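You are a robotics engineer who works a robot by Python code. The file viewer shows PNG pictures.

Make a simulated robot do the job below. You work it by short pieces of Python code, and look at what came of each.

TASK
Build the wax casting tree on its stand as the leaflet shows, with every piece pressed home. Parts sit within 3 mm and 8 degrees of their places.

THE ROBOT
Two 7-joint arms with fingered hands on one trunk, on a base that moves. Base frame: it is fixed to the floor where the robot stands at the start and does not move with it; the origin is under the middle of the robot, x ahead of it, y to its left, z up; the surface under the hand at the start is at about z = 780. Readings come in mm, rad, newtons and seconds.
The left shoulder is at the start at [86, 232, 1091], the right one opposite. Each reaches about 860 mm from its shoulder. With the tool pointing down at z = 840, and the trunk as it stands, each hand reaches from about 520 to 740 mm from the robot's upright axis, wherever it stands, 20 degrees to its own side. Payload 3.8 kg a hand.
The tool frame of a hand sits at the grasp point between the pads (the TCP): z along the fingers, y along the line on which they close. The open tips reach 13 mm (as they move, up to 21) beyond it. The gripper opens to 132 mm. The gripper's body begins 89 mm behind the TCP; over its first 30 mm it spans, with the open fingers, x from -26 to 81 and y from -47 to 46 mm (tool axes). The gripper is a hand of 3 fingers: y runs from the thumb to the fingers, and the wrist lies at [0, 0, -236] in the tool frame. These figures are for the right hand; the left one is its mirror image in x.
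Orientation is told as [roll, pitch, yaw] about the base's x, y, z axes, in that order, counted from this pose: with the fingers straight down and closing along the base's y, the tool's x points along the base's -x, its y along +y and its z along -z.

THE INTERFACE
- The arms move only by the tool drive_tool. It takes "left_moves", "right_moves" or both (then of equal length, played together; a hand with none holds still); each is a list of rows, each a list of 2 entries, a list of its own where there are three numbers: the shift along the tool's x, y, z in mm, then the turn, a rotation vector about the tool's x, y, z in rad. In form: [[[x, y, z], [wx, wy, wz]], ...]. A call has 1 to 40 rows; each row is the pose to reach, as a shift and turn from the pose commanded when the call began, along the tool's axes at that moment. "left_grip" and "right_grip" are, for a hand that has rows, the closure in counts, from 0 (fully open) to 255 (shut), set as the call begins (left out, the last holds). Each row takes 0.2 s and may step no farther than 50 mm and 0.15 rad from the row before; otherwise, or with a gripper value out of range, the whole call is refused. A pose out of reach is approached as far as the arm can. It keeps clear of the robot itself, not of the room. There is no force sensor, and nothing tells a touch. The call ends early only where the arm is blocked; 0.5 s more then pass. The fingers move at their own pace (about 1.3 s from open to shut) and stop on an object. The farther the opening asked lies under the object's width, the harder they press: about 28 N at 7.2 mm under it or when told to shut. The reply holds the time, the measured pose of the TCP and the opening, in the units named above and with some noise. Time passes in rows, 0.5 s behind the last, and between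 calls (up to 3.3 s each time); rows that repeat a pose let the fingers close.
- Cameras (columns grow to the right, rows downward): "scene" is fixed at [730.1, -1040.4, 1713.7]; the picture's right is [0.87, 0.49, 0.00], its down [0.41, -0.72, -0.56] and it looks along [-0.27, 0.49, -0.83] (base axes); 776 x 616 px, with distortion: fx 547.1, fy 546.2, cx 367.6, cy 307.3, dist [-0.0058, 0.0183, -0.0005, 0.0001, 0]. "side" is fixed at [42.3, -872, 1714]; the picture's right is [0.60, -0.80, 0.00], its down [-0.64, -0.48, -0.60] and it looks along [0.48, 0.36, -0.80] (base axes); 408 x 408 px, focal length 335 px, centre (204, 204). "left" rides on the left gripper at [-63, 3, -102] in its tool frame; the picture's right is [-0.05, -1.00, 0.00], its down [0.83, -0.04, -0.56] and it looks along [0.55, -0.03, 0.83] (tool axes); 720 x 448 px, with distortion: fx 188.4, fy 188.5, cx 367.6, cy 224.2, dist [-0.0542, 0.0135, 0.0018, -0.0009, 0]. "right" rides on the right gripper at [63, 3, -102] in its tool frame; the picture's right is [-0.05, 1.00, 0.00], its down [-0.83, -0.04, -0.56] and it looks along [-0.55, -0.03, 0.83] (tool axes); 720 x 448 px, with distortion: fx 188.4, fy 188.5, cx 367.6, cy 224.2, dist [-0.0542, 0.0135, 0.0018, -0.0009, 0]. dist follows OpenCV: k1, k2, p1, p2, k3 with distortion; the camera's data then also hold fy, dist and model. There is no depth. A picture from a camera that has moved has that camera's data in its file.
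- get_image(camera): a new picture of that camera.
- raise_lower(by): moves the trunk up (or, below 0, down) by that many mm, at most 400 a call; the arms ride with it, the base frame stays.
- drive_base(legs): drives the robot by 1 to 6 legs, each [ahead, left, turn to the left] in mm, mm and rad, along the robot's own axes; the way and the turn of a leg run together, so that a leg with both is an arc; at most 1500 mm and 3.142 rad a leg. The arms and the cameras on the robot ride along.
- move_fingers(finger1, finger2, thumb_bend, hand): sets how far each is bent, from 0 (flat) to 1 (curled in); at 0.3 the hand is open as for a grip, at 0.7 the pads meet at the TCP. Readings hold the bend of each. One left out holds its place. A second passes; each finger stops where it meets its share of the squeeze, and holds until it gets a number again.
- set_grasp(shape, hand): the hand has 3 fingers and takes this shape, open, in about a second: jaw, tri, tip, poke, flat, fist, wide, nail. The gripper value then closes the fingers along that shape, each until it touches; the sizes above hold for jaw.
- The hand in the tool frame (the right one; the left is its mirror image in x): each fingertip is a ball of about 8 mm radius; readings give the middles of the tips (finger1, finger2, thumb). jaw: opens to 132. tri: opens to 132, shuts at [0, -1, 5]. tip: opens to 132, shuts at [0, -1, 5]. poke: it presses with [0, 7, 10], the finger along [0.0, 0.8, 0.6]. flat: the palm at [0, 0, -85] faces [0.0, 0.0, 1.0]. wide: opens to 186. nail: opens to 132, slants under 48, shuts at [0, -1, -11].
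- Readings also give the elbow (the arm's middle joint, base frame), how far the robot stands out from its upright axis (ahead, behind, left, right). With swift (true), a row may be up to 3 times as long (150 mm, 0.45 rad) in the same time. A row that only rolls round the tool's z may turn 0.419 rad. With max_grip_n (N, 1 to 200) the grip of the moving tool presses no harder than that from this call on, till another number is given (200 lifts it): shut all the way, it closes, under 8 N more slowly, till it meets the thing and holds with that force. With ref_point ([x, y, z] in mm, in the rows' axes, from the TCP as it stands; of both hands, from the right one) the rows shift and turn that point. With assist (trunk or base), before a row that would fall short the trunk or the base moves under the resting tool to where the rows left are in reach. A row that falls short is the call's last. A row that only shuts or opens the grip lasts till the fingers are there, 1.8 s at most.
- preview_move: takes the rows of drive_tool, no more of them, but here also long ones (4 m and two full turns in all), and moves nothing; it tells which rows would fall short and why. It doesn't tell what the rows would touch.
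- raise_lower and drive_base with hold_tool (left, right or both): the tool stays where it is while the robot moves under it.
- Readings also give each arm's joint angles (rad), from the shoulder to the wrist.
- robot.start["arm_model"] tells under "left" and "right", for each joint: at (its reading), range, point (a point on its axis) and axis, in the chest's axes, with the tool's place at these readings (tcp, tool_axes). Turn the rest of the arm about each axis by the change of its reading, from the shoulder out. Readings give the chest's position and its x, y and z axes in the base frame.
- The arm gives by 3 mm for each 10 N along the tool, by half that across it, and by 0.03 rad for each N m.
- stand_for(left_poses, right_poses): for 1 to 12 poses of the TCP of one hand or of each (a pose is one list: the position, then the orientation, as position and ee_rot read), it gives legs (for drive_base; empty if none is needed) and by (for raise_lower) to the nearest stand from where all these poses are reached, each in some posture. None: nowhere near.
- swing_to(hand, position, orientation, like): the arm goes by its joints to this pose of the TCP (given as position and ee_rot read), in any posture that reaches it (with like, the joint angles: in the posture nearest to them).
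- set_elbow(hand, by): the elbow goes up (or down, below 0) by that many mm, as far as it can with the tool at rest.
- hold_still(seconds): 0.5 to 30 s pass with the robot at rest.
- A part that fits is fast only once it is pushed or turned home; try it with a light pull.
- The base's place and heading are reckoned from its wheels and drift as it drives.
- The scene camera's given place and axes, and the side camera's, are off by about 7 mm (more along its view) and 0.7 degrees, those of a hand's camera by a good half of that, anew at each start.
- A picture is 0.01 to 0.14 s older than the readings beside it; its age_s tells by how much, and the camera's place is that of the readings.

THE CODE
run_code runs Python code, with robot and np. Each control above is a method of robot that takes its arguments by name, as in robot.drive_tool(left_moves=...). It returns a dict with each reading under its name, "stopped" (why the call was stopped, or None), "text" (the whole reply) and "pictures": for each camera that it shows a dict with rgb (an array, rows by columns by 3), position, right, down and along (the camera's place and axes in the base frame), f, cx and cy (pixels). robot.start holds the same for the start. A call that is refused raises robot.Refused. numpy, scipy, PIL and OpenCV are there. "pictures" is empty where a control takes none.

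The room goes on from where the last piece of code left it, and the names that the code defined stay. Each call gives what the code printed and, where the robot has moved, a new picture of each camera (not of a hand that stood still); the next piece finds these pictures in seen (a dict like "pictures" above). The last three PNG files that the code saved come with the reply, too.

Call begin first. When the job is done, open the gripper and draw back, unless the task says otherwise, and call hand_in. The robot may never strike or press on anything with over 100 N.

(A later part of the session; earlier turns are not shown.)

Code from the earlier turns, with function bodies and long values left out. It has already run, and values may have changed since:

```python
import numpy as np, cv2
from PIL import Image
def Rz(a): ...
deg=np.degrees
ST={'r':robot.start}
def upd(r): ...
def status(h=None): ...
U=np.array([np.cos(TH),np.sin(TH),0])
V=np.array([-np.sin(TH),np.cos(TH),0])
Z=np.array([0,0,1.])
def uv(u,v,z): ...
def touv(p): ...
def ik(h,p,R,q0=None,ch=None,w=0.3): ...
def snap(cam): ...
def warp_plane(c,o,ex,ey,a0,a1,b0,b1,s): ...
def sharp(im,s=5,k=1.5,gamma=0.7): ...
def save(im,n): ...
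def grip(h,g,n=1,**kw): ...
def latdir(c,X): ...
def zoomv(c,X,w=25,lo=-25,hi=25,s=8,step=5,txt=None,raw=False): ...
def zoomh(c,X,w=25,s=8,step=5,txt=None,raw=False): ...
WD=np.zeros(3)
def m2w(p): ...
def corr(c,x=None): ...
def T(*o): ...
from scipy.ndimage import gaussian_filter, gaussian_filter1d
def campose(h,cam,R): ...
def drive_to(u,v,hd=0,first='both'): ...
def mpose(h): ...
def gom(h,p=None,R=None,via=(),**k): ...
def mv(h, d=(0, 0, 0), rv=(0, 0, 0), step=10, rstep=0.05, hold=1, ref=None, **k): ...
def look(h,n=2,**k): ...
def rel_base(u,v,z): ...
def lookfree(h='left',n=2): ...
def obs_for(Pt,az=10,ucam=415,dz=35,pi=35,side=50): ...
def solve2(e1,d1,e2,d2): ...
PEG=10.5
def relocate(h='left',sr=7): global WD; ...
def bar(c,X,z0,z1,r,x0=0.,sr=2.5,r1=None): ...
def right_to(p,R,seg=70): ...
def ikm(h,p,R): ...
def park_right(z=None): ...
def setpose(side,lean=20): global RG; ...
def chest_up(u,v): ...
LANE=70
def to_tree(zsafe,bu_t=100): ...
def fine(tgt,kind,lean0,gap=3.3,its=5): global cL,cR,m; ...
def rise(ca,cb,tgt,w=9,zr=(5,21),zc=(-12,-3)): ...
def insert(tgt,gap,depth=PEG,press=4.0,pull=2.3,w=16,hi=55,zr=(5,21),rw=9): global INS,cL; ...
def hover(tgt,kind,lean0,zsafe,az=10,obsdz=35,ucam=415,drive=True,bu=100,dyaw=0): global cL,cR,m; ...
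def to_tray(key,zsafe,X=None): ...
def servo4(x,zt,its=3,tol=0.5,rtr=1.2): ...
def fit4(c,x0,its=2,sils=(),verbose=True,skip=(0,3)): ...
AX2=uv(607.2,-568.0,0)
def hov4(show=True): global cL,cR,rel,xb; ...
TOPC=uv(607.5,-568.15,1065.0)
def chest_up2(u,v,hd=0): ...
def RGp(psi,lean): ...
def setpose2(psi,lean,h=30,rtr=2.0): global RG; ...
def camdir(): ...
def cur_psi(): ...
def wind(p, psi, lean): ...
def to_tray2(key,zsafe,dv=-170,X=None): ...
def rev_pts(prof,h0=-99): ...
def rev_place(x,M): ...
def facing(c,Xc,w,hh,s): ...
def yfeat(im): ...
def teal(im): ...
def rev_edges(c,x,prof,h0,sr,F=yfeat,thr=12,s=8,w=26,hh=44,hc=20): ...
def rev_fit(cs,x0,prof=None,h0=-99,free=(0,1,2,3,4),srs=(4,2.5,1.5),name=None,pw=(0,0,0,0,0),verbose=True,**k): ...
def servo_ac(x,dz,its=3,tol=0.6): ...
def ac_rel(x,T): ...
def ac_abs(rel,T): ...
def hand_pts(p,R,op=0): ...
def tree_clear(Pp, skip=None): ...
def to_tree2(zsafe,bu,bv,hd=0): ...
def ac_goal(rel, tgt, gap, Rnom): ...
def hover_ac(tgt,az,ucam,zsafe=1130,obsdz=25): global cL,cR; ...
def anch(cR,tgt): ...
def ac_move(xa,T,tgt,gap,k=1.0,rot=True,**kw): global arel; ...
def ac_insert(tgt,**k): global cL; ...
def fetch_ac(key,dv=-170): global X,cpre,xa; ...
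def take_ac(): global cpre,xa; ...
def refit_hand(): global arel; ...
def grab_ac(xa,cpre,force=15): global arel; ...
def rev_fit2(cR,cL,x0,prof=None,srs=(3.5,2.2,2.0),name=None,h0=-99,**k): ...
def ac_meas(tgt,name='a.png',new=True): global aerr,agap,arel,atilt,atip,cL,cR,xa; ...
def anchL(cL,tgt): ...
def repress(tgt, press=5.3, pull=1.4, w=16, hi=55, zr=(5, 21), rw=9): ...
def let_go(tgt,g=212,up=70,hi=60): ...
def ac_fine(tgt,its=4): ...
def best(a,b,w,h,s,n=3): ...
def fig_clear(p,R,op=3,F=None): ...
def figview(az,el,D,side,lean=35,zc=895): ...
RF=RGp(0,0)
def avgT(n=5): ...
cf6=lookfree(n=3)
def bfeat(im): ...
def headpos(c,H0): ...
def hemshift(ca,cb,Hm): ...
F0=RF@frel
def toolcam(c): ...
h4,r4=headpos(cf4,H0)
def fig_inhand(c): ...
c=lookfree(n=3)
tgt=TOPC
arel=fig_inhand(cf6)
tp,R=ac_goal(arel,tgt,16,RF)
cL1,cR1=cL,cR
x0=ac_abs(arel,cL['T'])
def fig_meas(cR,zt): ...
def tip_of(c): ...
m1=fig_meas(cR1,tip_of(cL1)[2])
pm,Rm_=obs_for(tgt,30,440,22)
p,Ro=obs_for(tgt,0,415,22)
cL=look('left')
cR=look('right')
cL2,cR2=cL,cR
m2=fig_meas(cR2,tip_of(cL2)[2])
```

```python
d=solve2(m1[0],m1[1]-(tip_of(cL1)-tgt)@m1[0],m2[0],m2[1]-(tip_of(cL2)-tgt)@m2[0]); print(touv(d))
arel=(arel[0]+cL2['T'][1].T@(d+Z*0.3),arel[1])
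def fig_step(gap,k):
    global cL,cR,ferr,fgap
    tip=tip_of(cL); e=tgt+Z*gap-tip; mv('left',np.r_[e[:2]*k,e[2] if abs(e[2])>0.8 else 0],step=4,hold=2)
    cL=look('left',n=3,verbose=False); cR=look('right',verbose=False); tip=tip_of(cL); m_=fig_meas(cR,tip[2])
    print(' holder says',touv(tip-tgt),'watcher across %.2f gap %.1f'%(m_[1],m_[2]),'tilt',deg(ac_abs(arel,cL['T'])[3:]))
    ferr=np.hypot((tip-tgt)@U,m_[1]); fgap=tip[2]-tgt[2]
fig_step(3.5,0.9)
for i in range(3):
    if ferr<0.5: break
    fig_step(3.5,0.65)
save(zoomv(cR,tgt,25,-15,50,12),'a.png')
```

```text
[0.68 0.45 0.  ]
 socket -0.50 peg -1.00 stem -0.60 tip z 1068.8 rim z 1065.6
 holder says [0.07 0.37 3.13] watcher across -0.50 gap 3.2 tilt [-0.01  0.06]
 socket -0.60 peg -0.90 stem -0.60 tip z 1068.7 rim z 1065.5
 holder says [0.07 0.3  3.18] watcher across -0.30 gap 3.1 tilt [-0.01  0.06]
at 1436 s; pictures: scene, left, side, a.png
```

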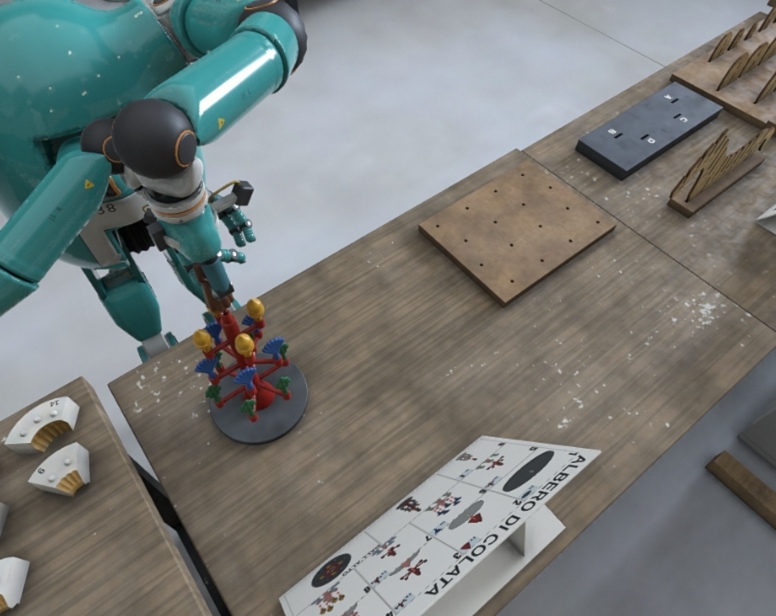

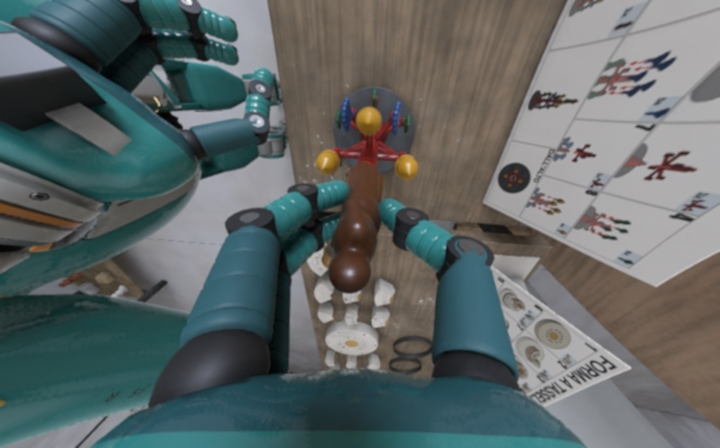

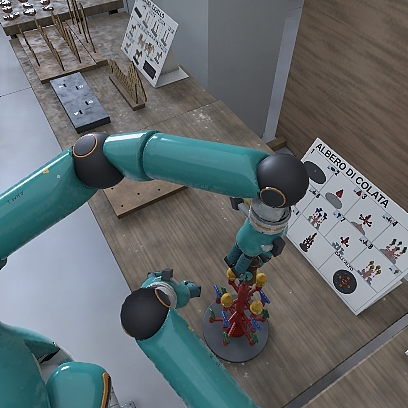

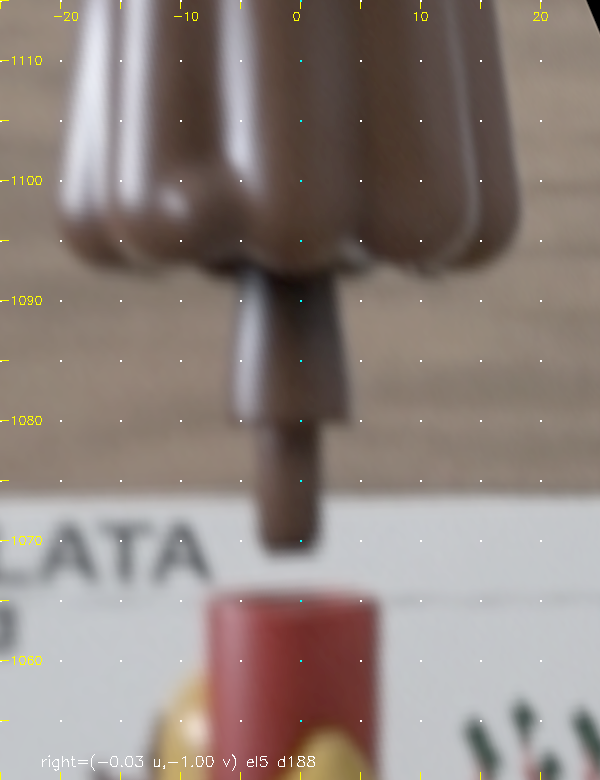

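```python
cL=look('left',verbose=False)
ok=insert(tgt,3.5,press=5.0,pull=2.1,w=24,hi=45,zr=(9,20),rw=18); print(ok)
save(zoomv(look('right',verbose=False),tgt,25,-15,50,12),'a.png')
```

```text
pressed: in 11.1 load 5.3
pulled: hand rose 0.9 load -1.2 piece rose -1.06 (cup -0.92)
pressed again: in 11.2 load 5.2
cmd:lag(du,dv) 4.7:0.6(0.9,-0.7) 7.3:0.0(-0.4,-0.9) 9.5:0.1(-1.2,0.1) 12.3:0.9(-0.7,-0.5) 16.9:2.7(-1.1,-0.6) 19.1:4.5(-1.7,-0.9) 20.4:5.8(-1.6,-0.8) 14.6:0.6(-0.8,-0.9) 13.0:-0.7(-0.7,-0.3) 20.4:5.7(-0.3,-0.5) OK
True
at 1448 s; pictures: scene, left, side, c.png, a.png
```

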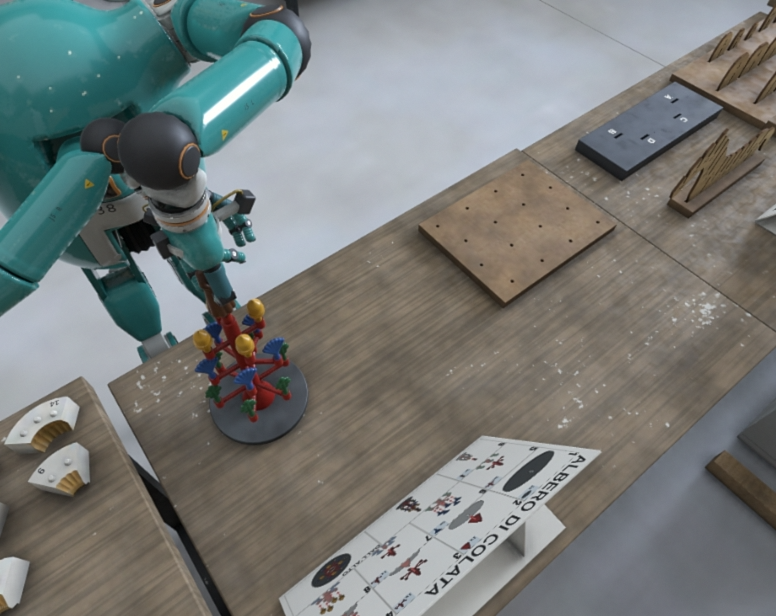

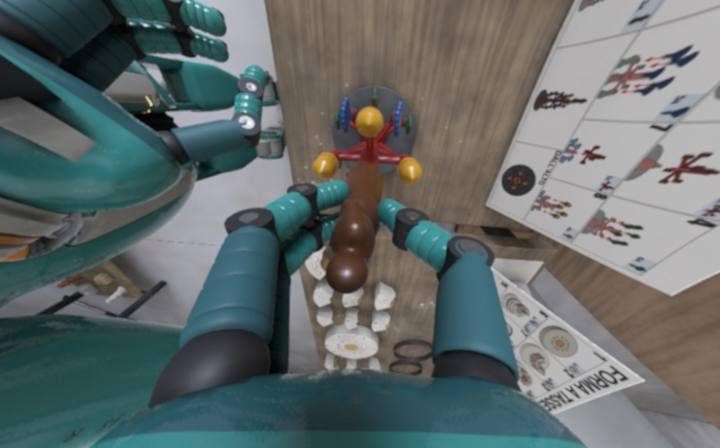

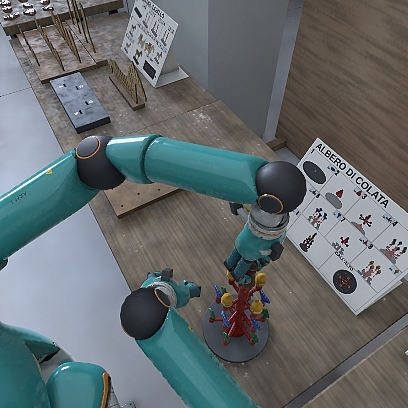

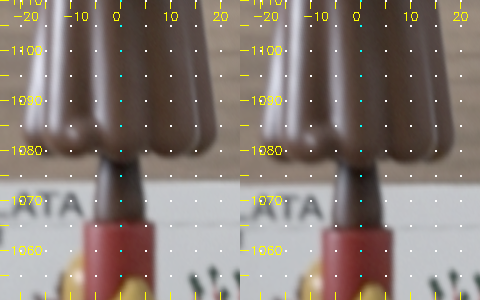

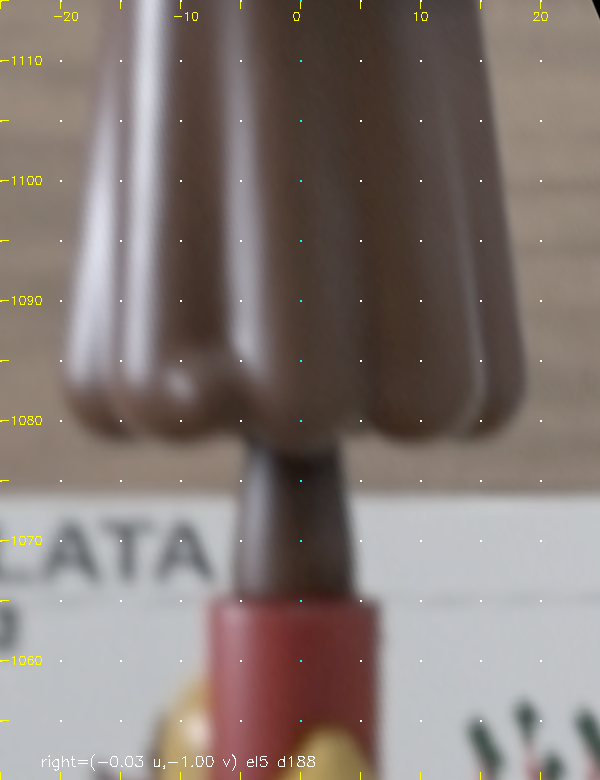

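```python
grip('left',150); print(ST['r']['left_opening'])
cfr=look('left',n=3)
mv('left',Z*15,step=8); mv('left',V*100,step=15,hold=2)
cfs=look('left',n=3); cRf=look('right',n=3)
print(touv(cfs['T'][0]))
k=toolcam(cfr); hh,rr=headpos(cfr,h4-U*4); d=hh-k['position']; p,R=cfr['T']; M=R@RF.T; cam=corr(cfr)['position']; d=M@d; Hh=cam+d*((1065+h4[2]-F0[2])-cam[2])/d[2]
print('head',touv(Hh-TOPC),'expected',touv(h4-F0))
save(np.hstack([zoomv(cfs,TOPC,35,-20,140,5,step=10),zoomv(cRf,TOPC,35,-20,140,5,step=10)]),'a.png')
```

```text
54.9
reg left 262 55 med 0.34 dx [-0.6  -0.22  0.66  1.92  1.17  2.61] sd 0.27
reg left 305 82 med 0.35 dx [-0.83 -1.38  1.25  2.13  2.77  3.2 ] sd 0.27
reg right 74 35 med 0.34 dx [-0.03 -0.1   1.43 -2.55 -1.58  0.1 ] sd 0.44
[ 609.74 -468.75 1143.25]
head [ -1.04  -0.28 114.92] expected [  1.08  -0.37 114.92]
at 1452 s; pictures: scene, left, side, a.png
```

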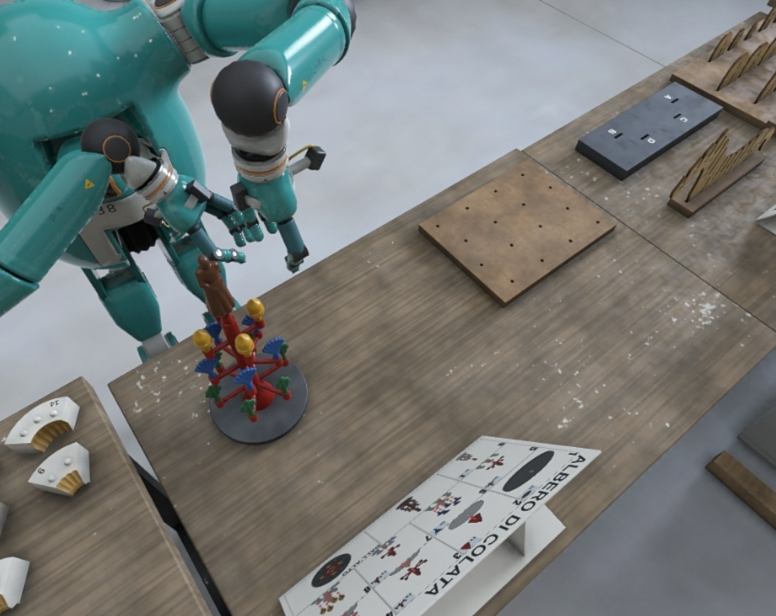

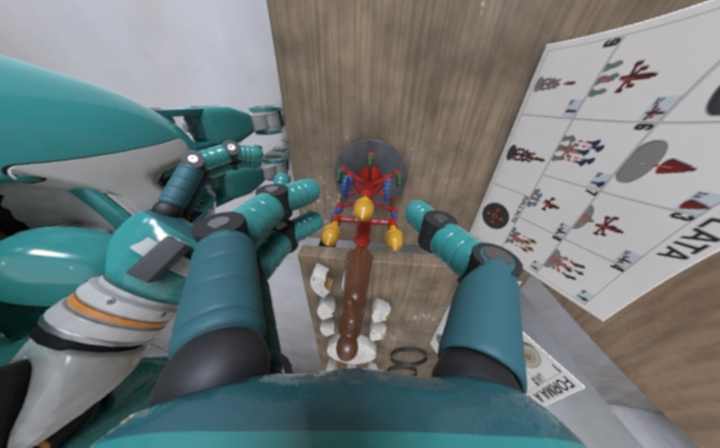

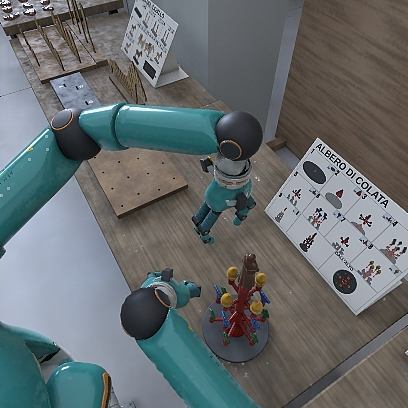

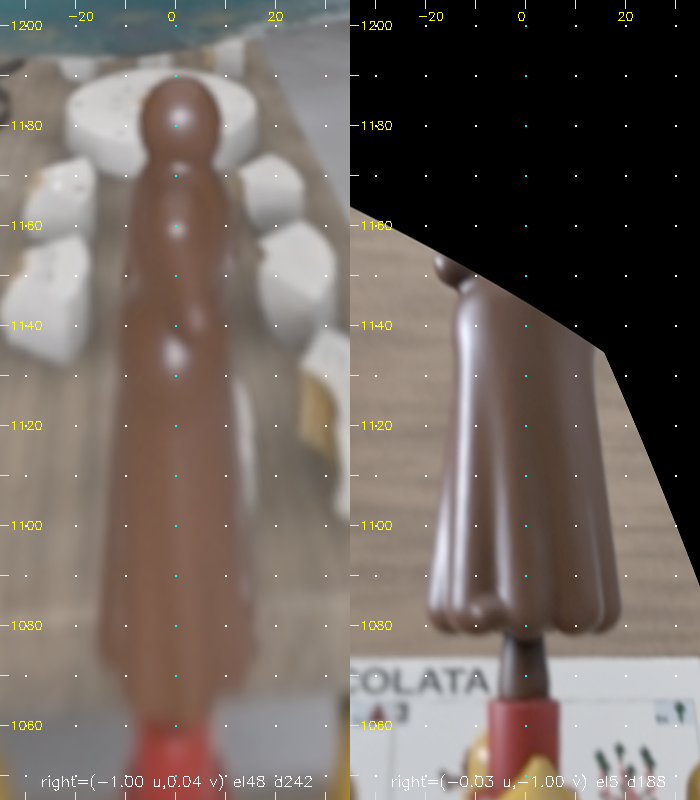

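```python
sv=[]
for z in (1000,930,870):
    p,Ro=obs_for(AX2+Z*z,12,385,15); assert min(tree_clear(hand_pts(p,Ro,3)).values())>35; print(touv(p),ikm('right',p,Ro))
    q,e,mg=ik('right',m2w(p),Rz(-WD[2])@Ro)
    if e>1 or q[3]>2.42 or p[2]<870: continue
    right_to(p,Ro); sv.append(look('right',n=3,verbose=False))
save(np.hstack([zoomv(c,AX2+Z*930,90,-150,150,3.4,step=20,txt=' ') for c in sv]),'b.png')
park_right()
grip('left',215)
pc,_=campose('left',AX2+Z*1337,RF); print(touv(pc),ikm('left',pc,RF))
p,R=mpose('left'); gom('left',p*[1,1,0]+Z*1237,RF,step=20,hold=1); print(touv(mpose('left')[0])); assert mpose('left')[0][2]>1230
gom('left',pc+Z*2,RF,step=15,hold=2); ctop=look('left',n=4); print(touv(corr(ctop)['position']))
save(np.hstack([sharp(zoomh(ctop,AX2+Z*1000,85,5,raw=True),3,0.8,0.7),sharp(zoomh(ctop,AX2+Z*1158,32,850/64,raw=True),5,0.8,0.55)[:850]]),'a.png')
```

```text
[ 439.34 -519.42  967.58] ([1.53, 0.72, -1.36, 2.3, 0.98, -1.1, -0.62], np.float64(0.0), np.float64(0.21))
[ 439.34 -519.42  897.58] ([1.3, 0.66, -1.38, 2.24, 0.78, -1.11, -0.69], np.float64(0.0), np.float64(0.28))
[ 439.34 -519.42  837.58] ([1.08, 0.6, -1.36, 2.15, 0.64, -1.11, -0.82], np.float64(0.0), np.float64(0.37))
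  short by [0.97 2.68 2.34] 0.21560455098703232 
  short by [-0.41 -1.53 -2.68] 0.2189764351643879 
[ 611.52 -630.92 1235.  ] ([2.24, 0.29, -1.43, 0.58, 2.03, -1.89, -2.31], np.float64(0.0), np.float64(0.12))
[ 608.78 -470.04 1238.1 ]
reg left 146 64 med 0.32 dx [-0.95 -0.9   0.4   2.24  0.13  2.55] sd 0.48
[ 611.09 -571.01 1339.94]
at 1466 s; pictures: scene, right, left, side, b.png, a.png
```

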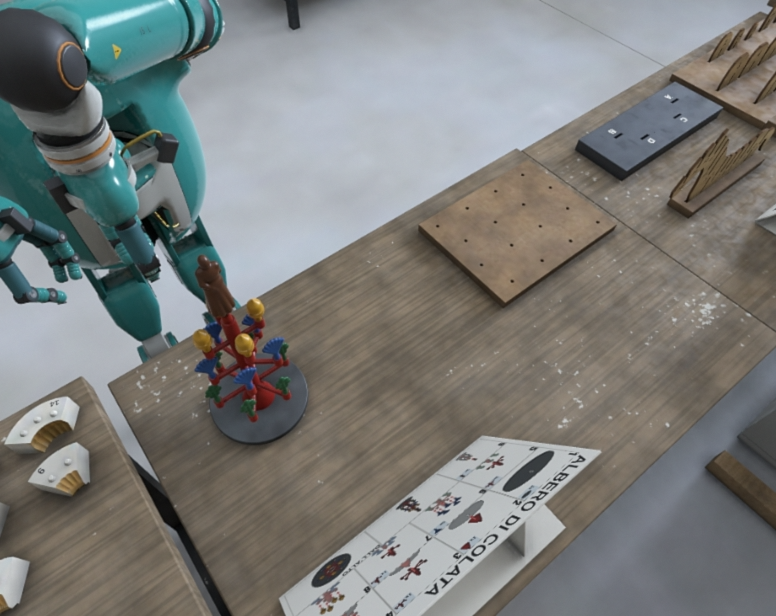

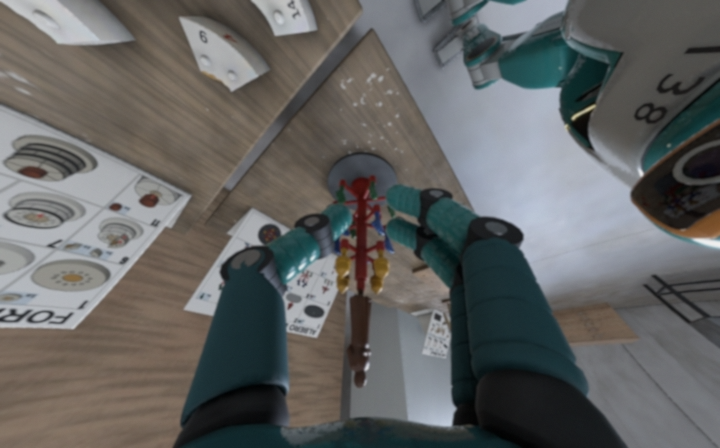

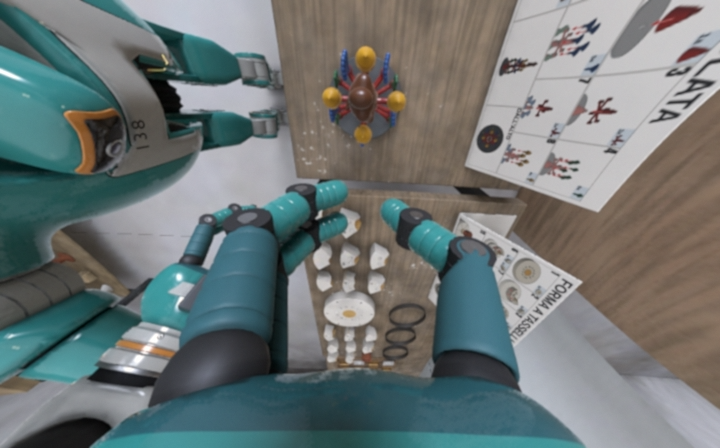

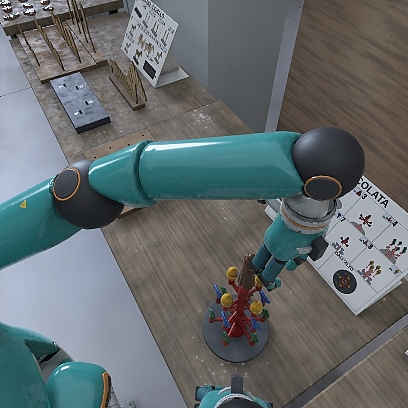

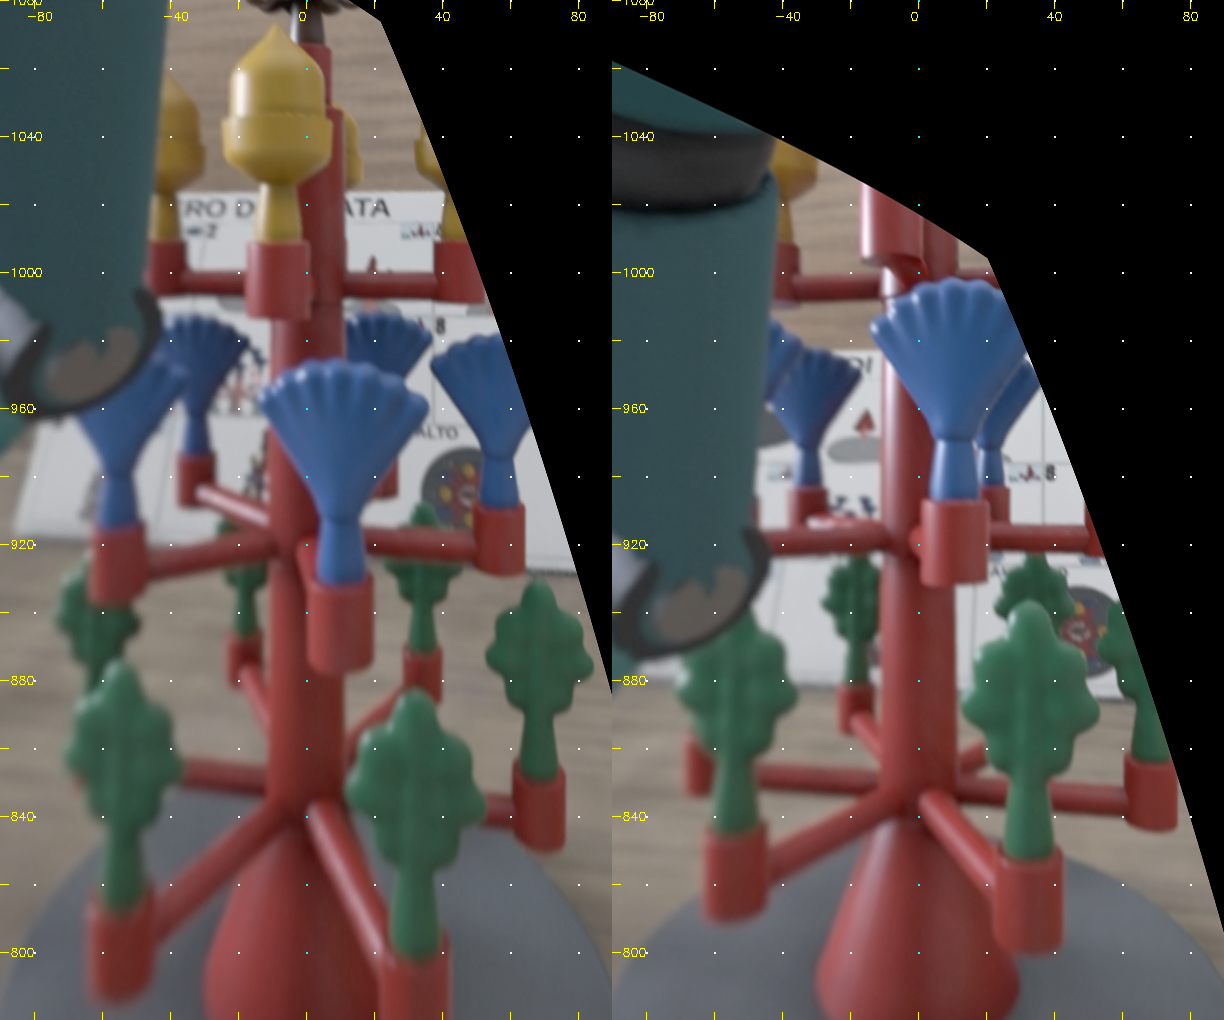

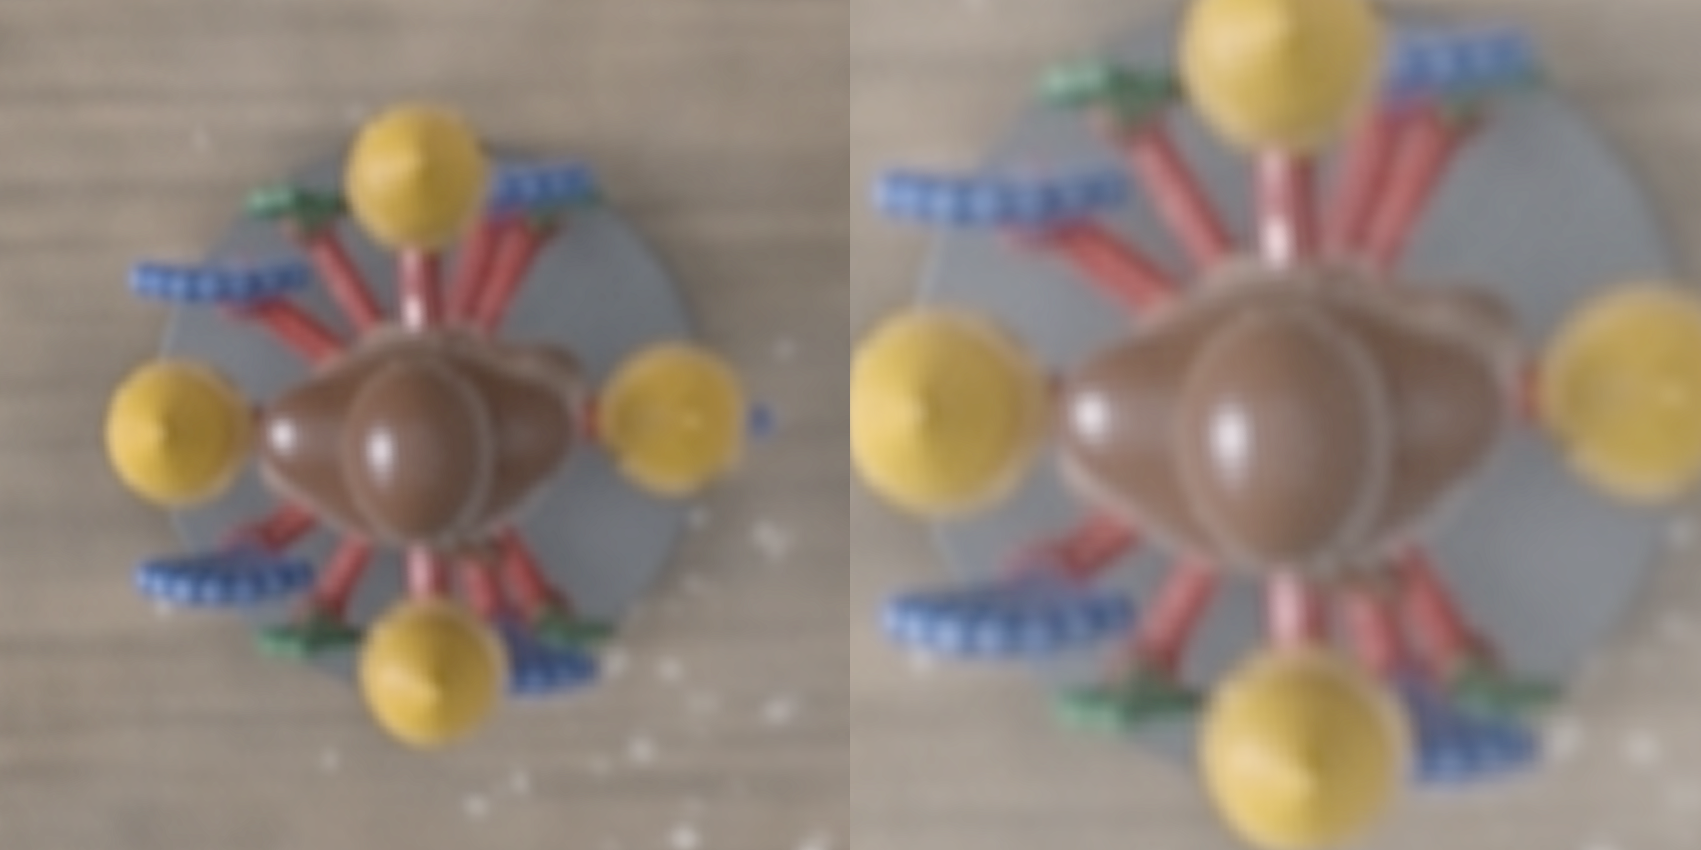

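```python
p,R=mpose('left'); gom('left',uv(510,-620,1237),step=20); gom('left',rel_base(430,160,1200),step=25); gom('left',rel_base(430,180,1120),step=25,hold=1)
drive_to(-40,-590)
grip('left',0); grip('right',0); upd(robot.hold_still(seconds=3)); status()
s_now=snap('scene')['rgb']; s_old=robot.start['pictures']['scene']['rgb']
save(np.hstack([s_old,s_now]),'a.png')
save(np.hstack([np.array(Image.fromarray(k).resize((700,700),Image.BICUBIC)) for k in (robot.start['pictures']['side']['rgb'],snap('side')['rgb'])]),'b.png')
```

```text
short by [-3.01  0.62  0.  ] 0.1145915590261646 
base [ -34.13 -587.81    0.38]
left [ 232.7 -471.9 1128. ] rot deg [-0.8   0.11 74.89] open 131.7 q [ 1.91  1.15 -1.34  1.79  1.96 -1.66 -2.05] elb [ 141.4 -186.9 1326.1]
right [  74.  -757.7 1117.4] rot deg [ -0.52 -15.36  38.96] open 130.6 q [ 1.41  1.14 -0.64  2.21  1.8  -1.72 -1.11] elb [ -108.9 -1034.7  1223. ]
t 1480.4 base [-221.2, -523.4, -0.281] chest [-243.1, -516.7, 1184.9] trunk [-483.0, -2.0] out [512.0, 280.0, 491.0, 534.0]
at 1480 s; pictures: scene, right, left, side, a.png, b.png
```

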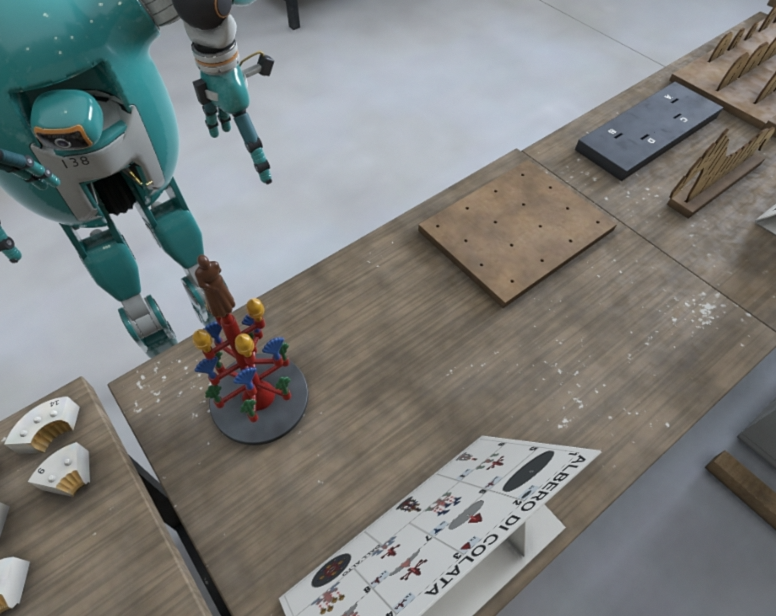

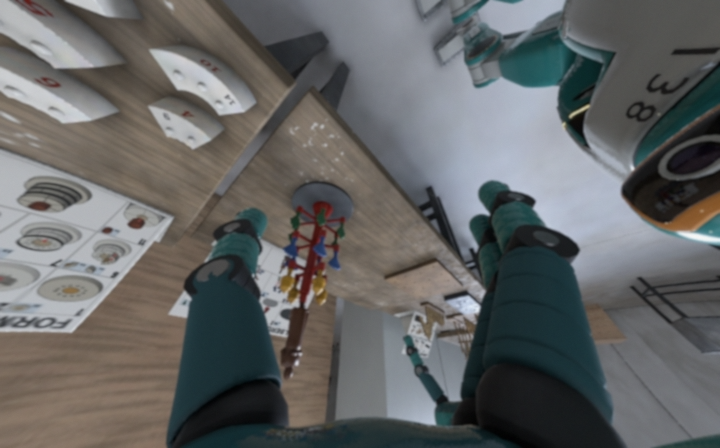

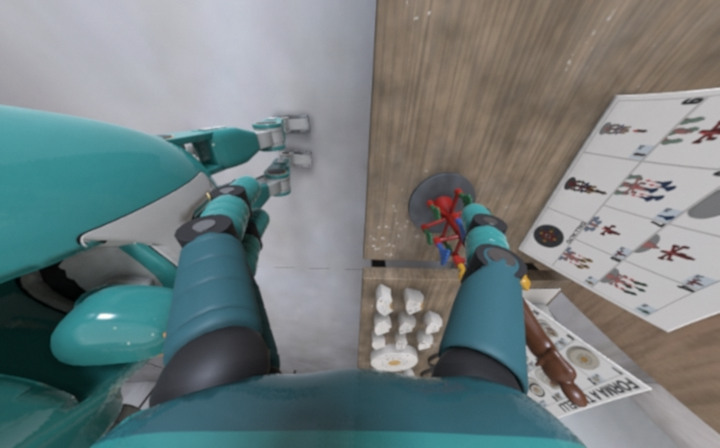

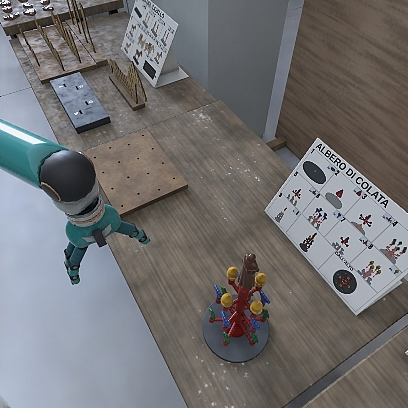

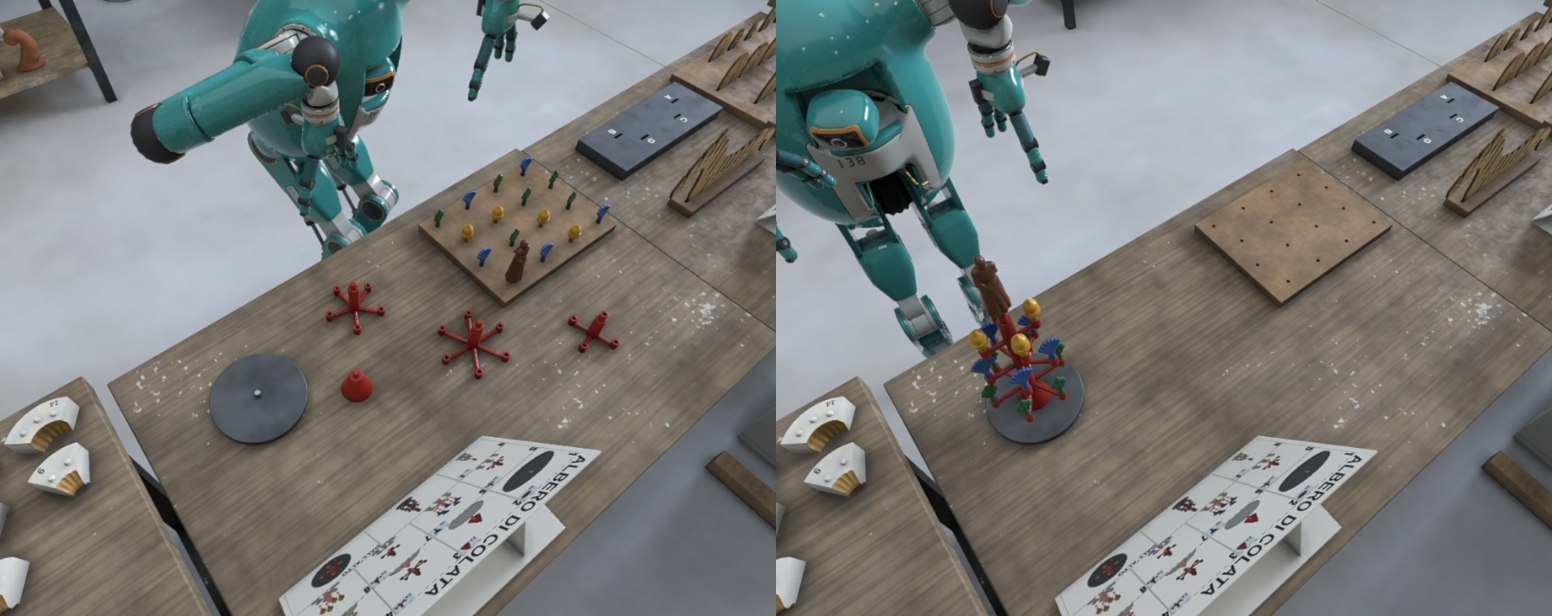

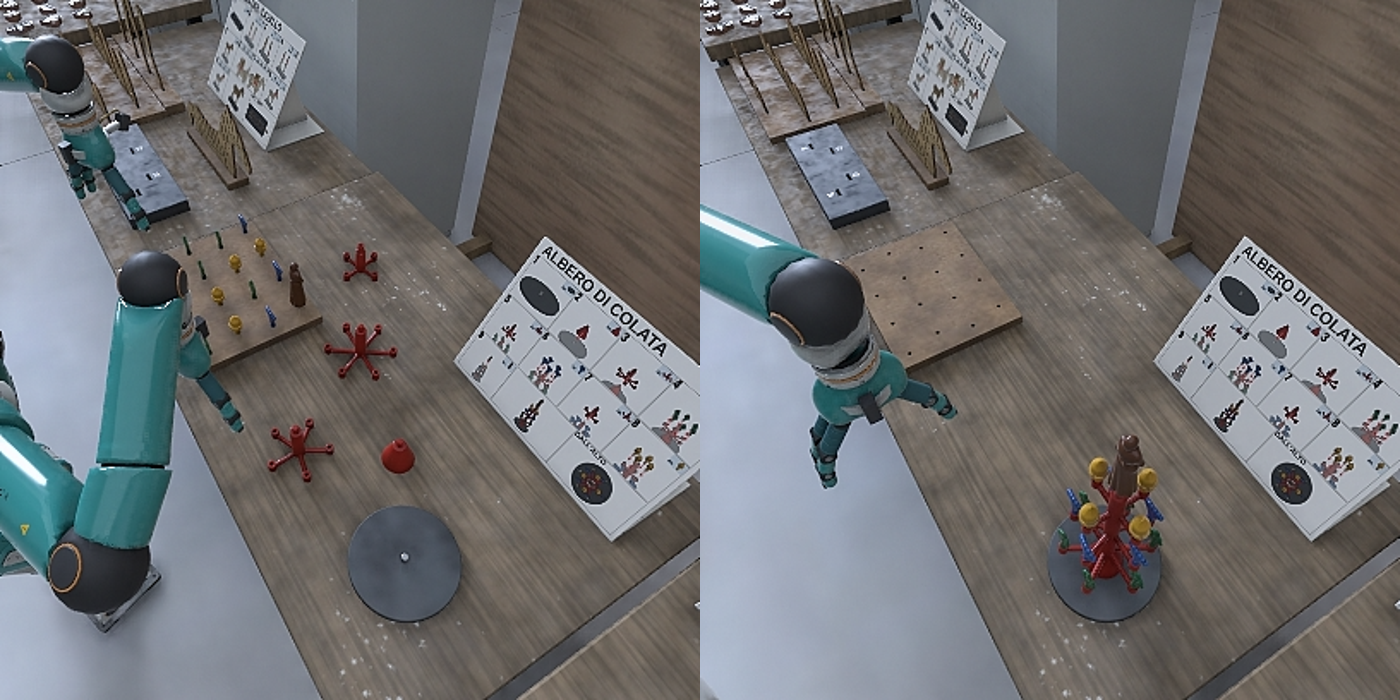

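Request:
hand_in()

```text
Handed in.
```

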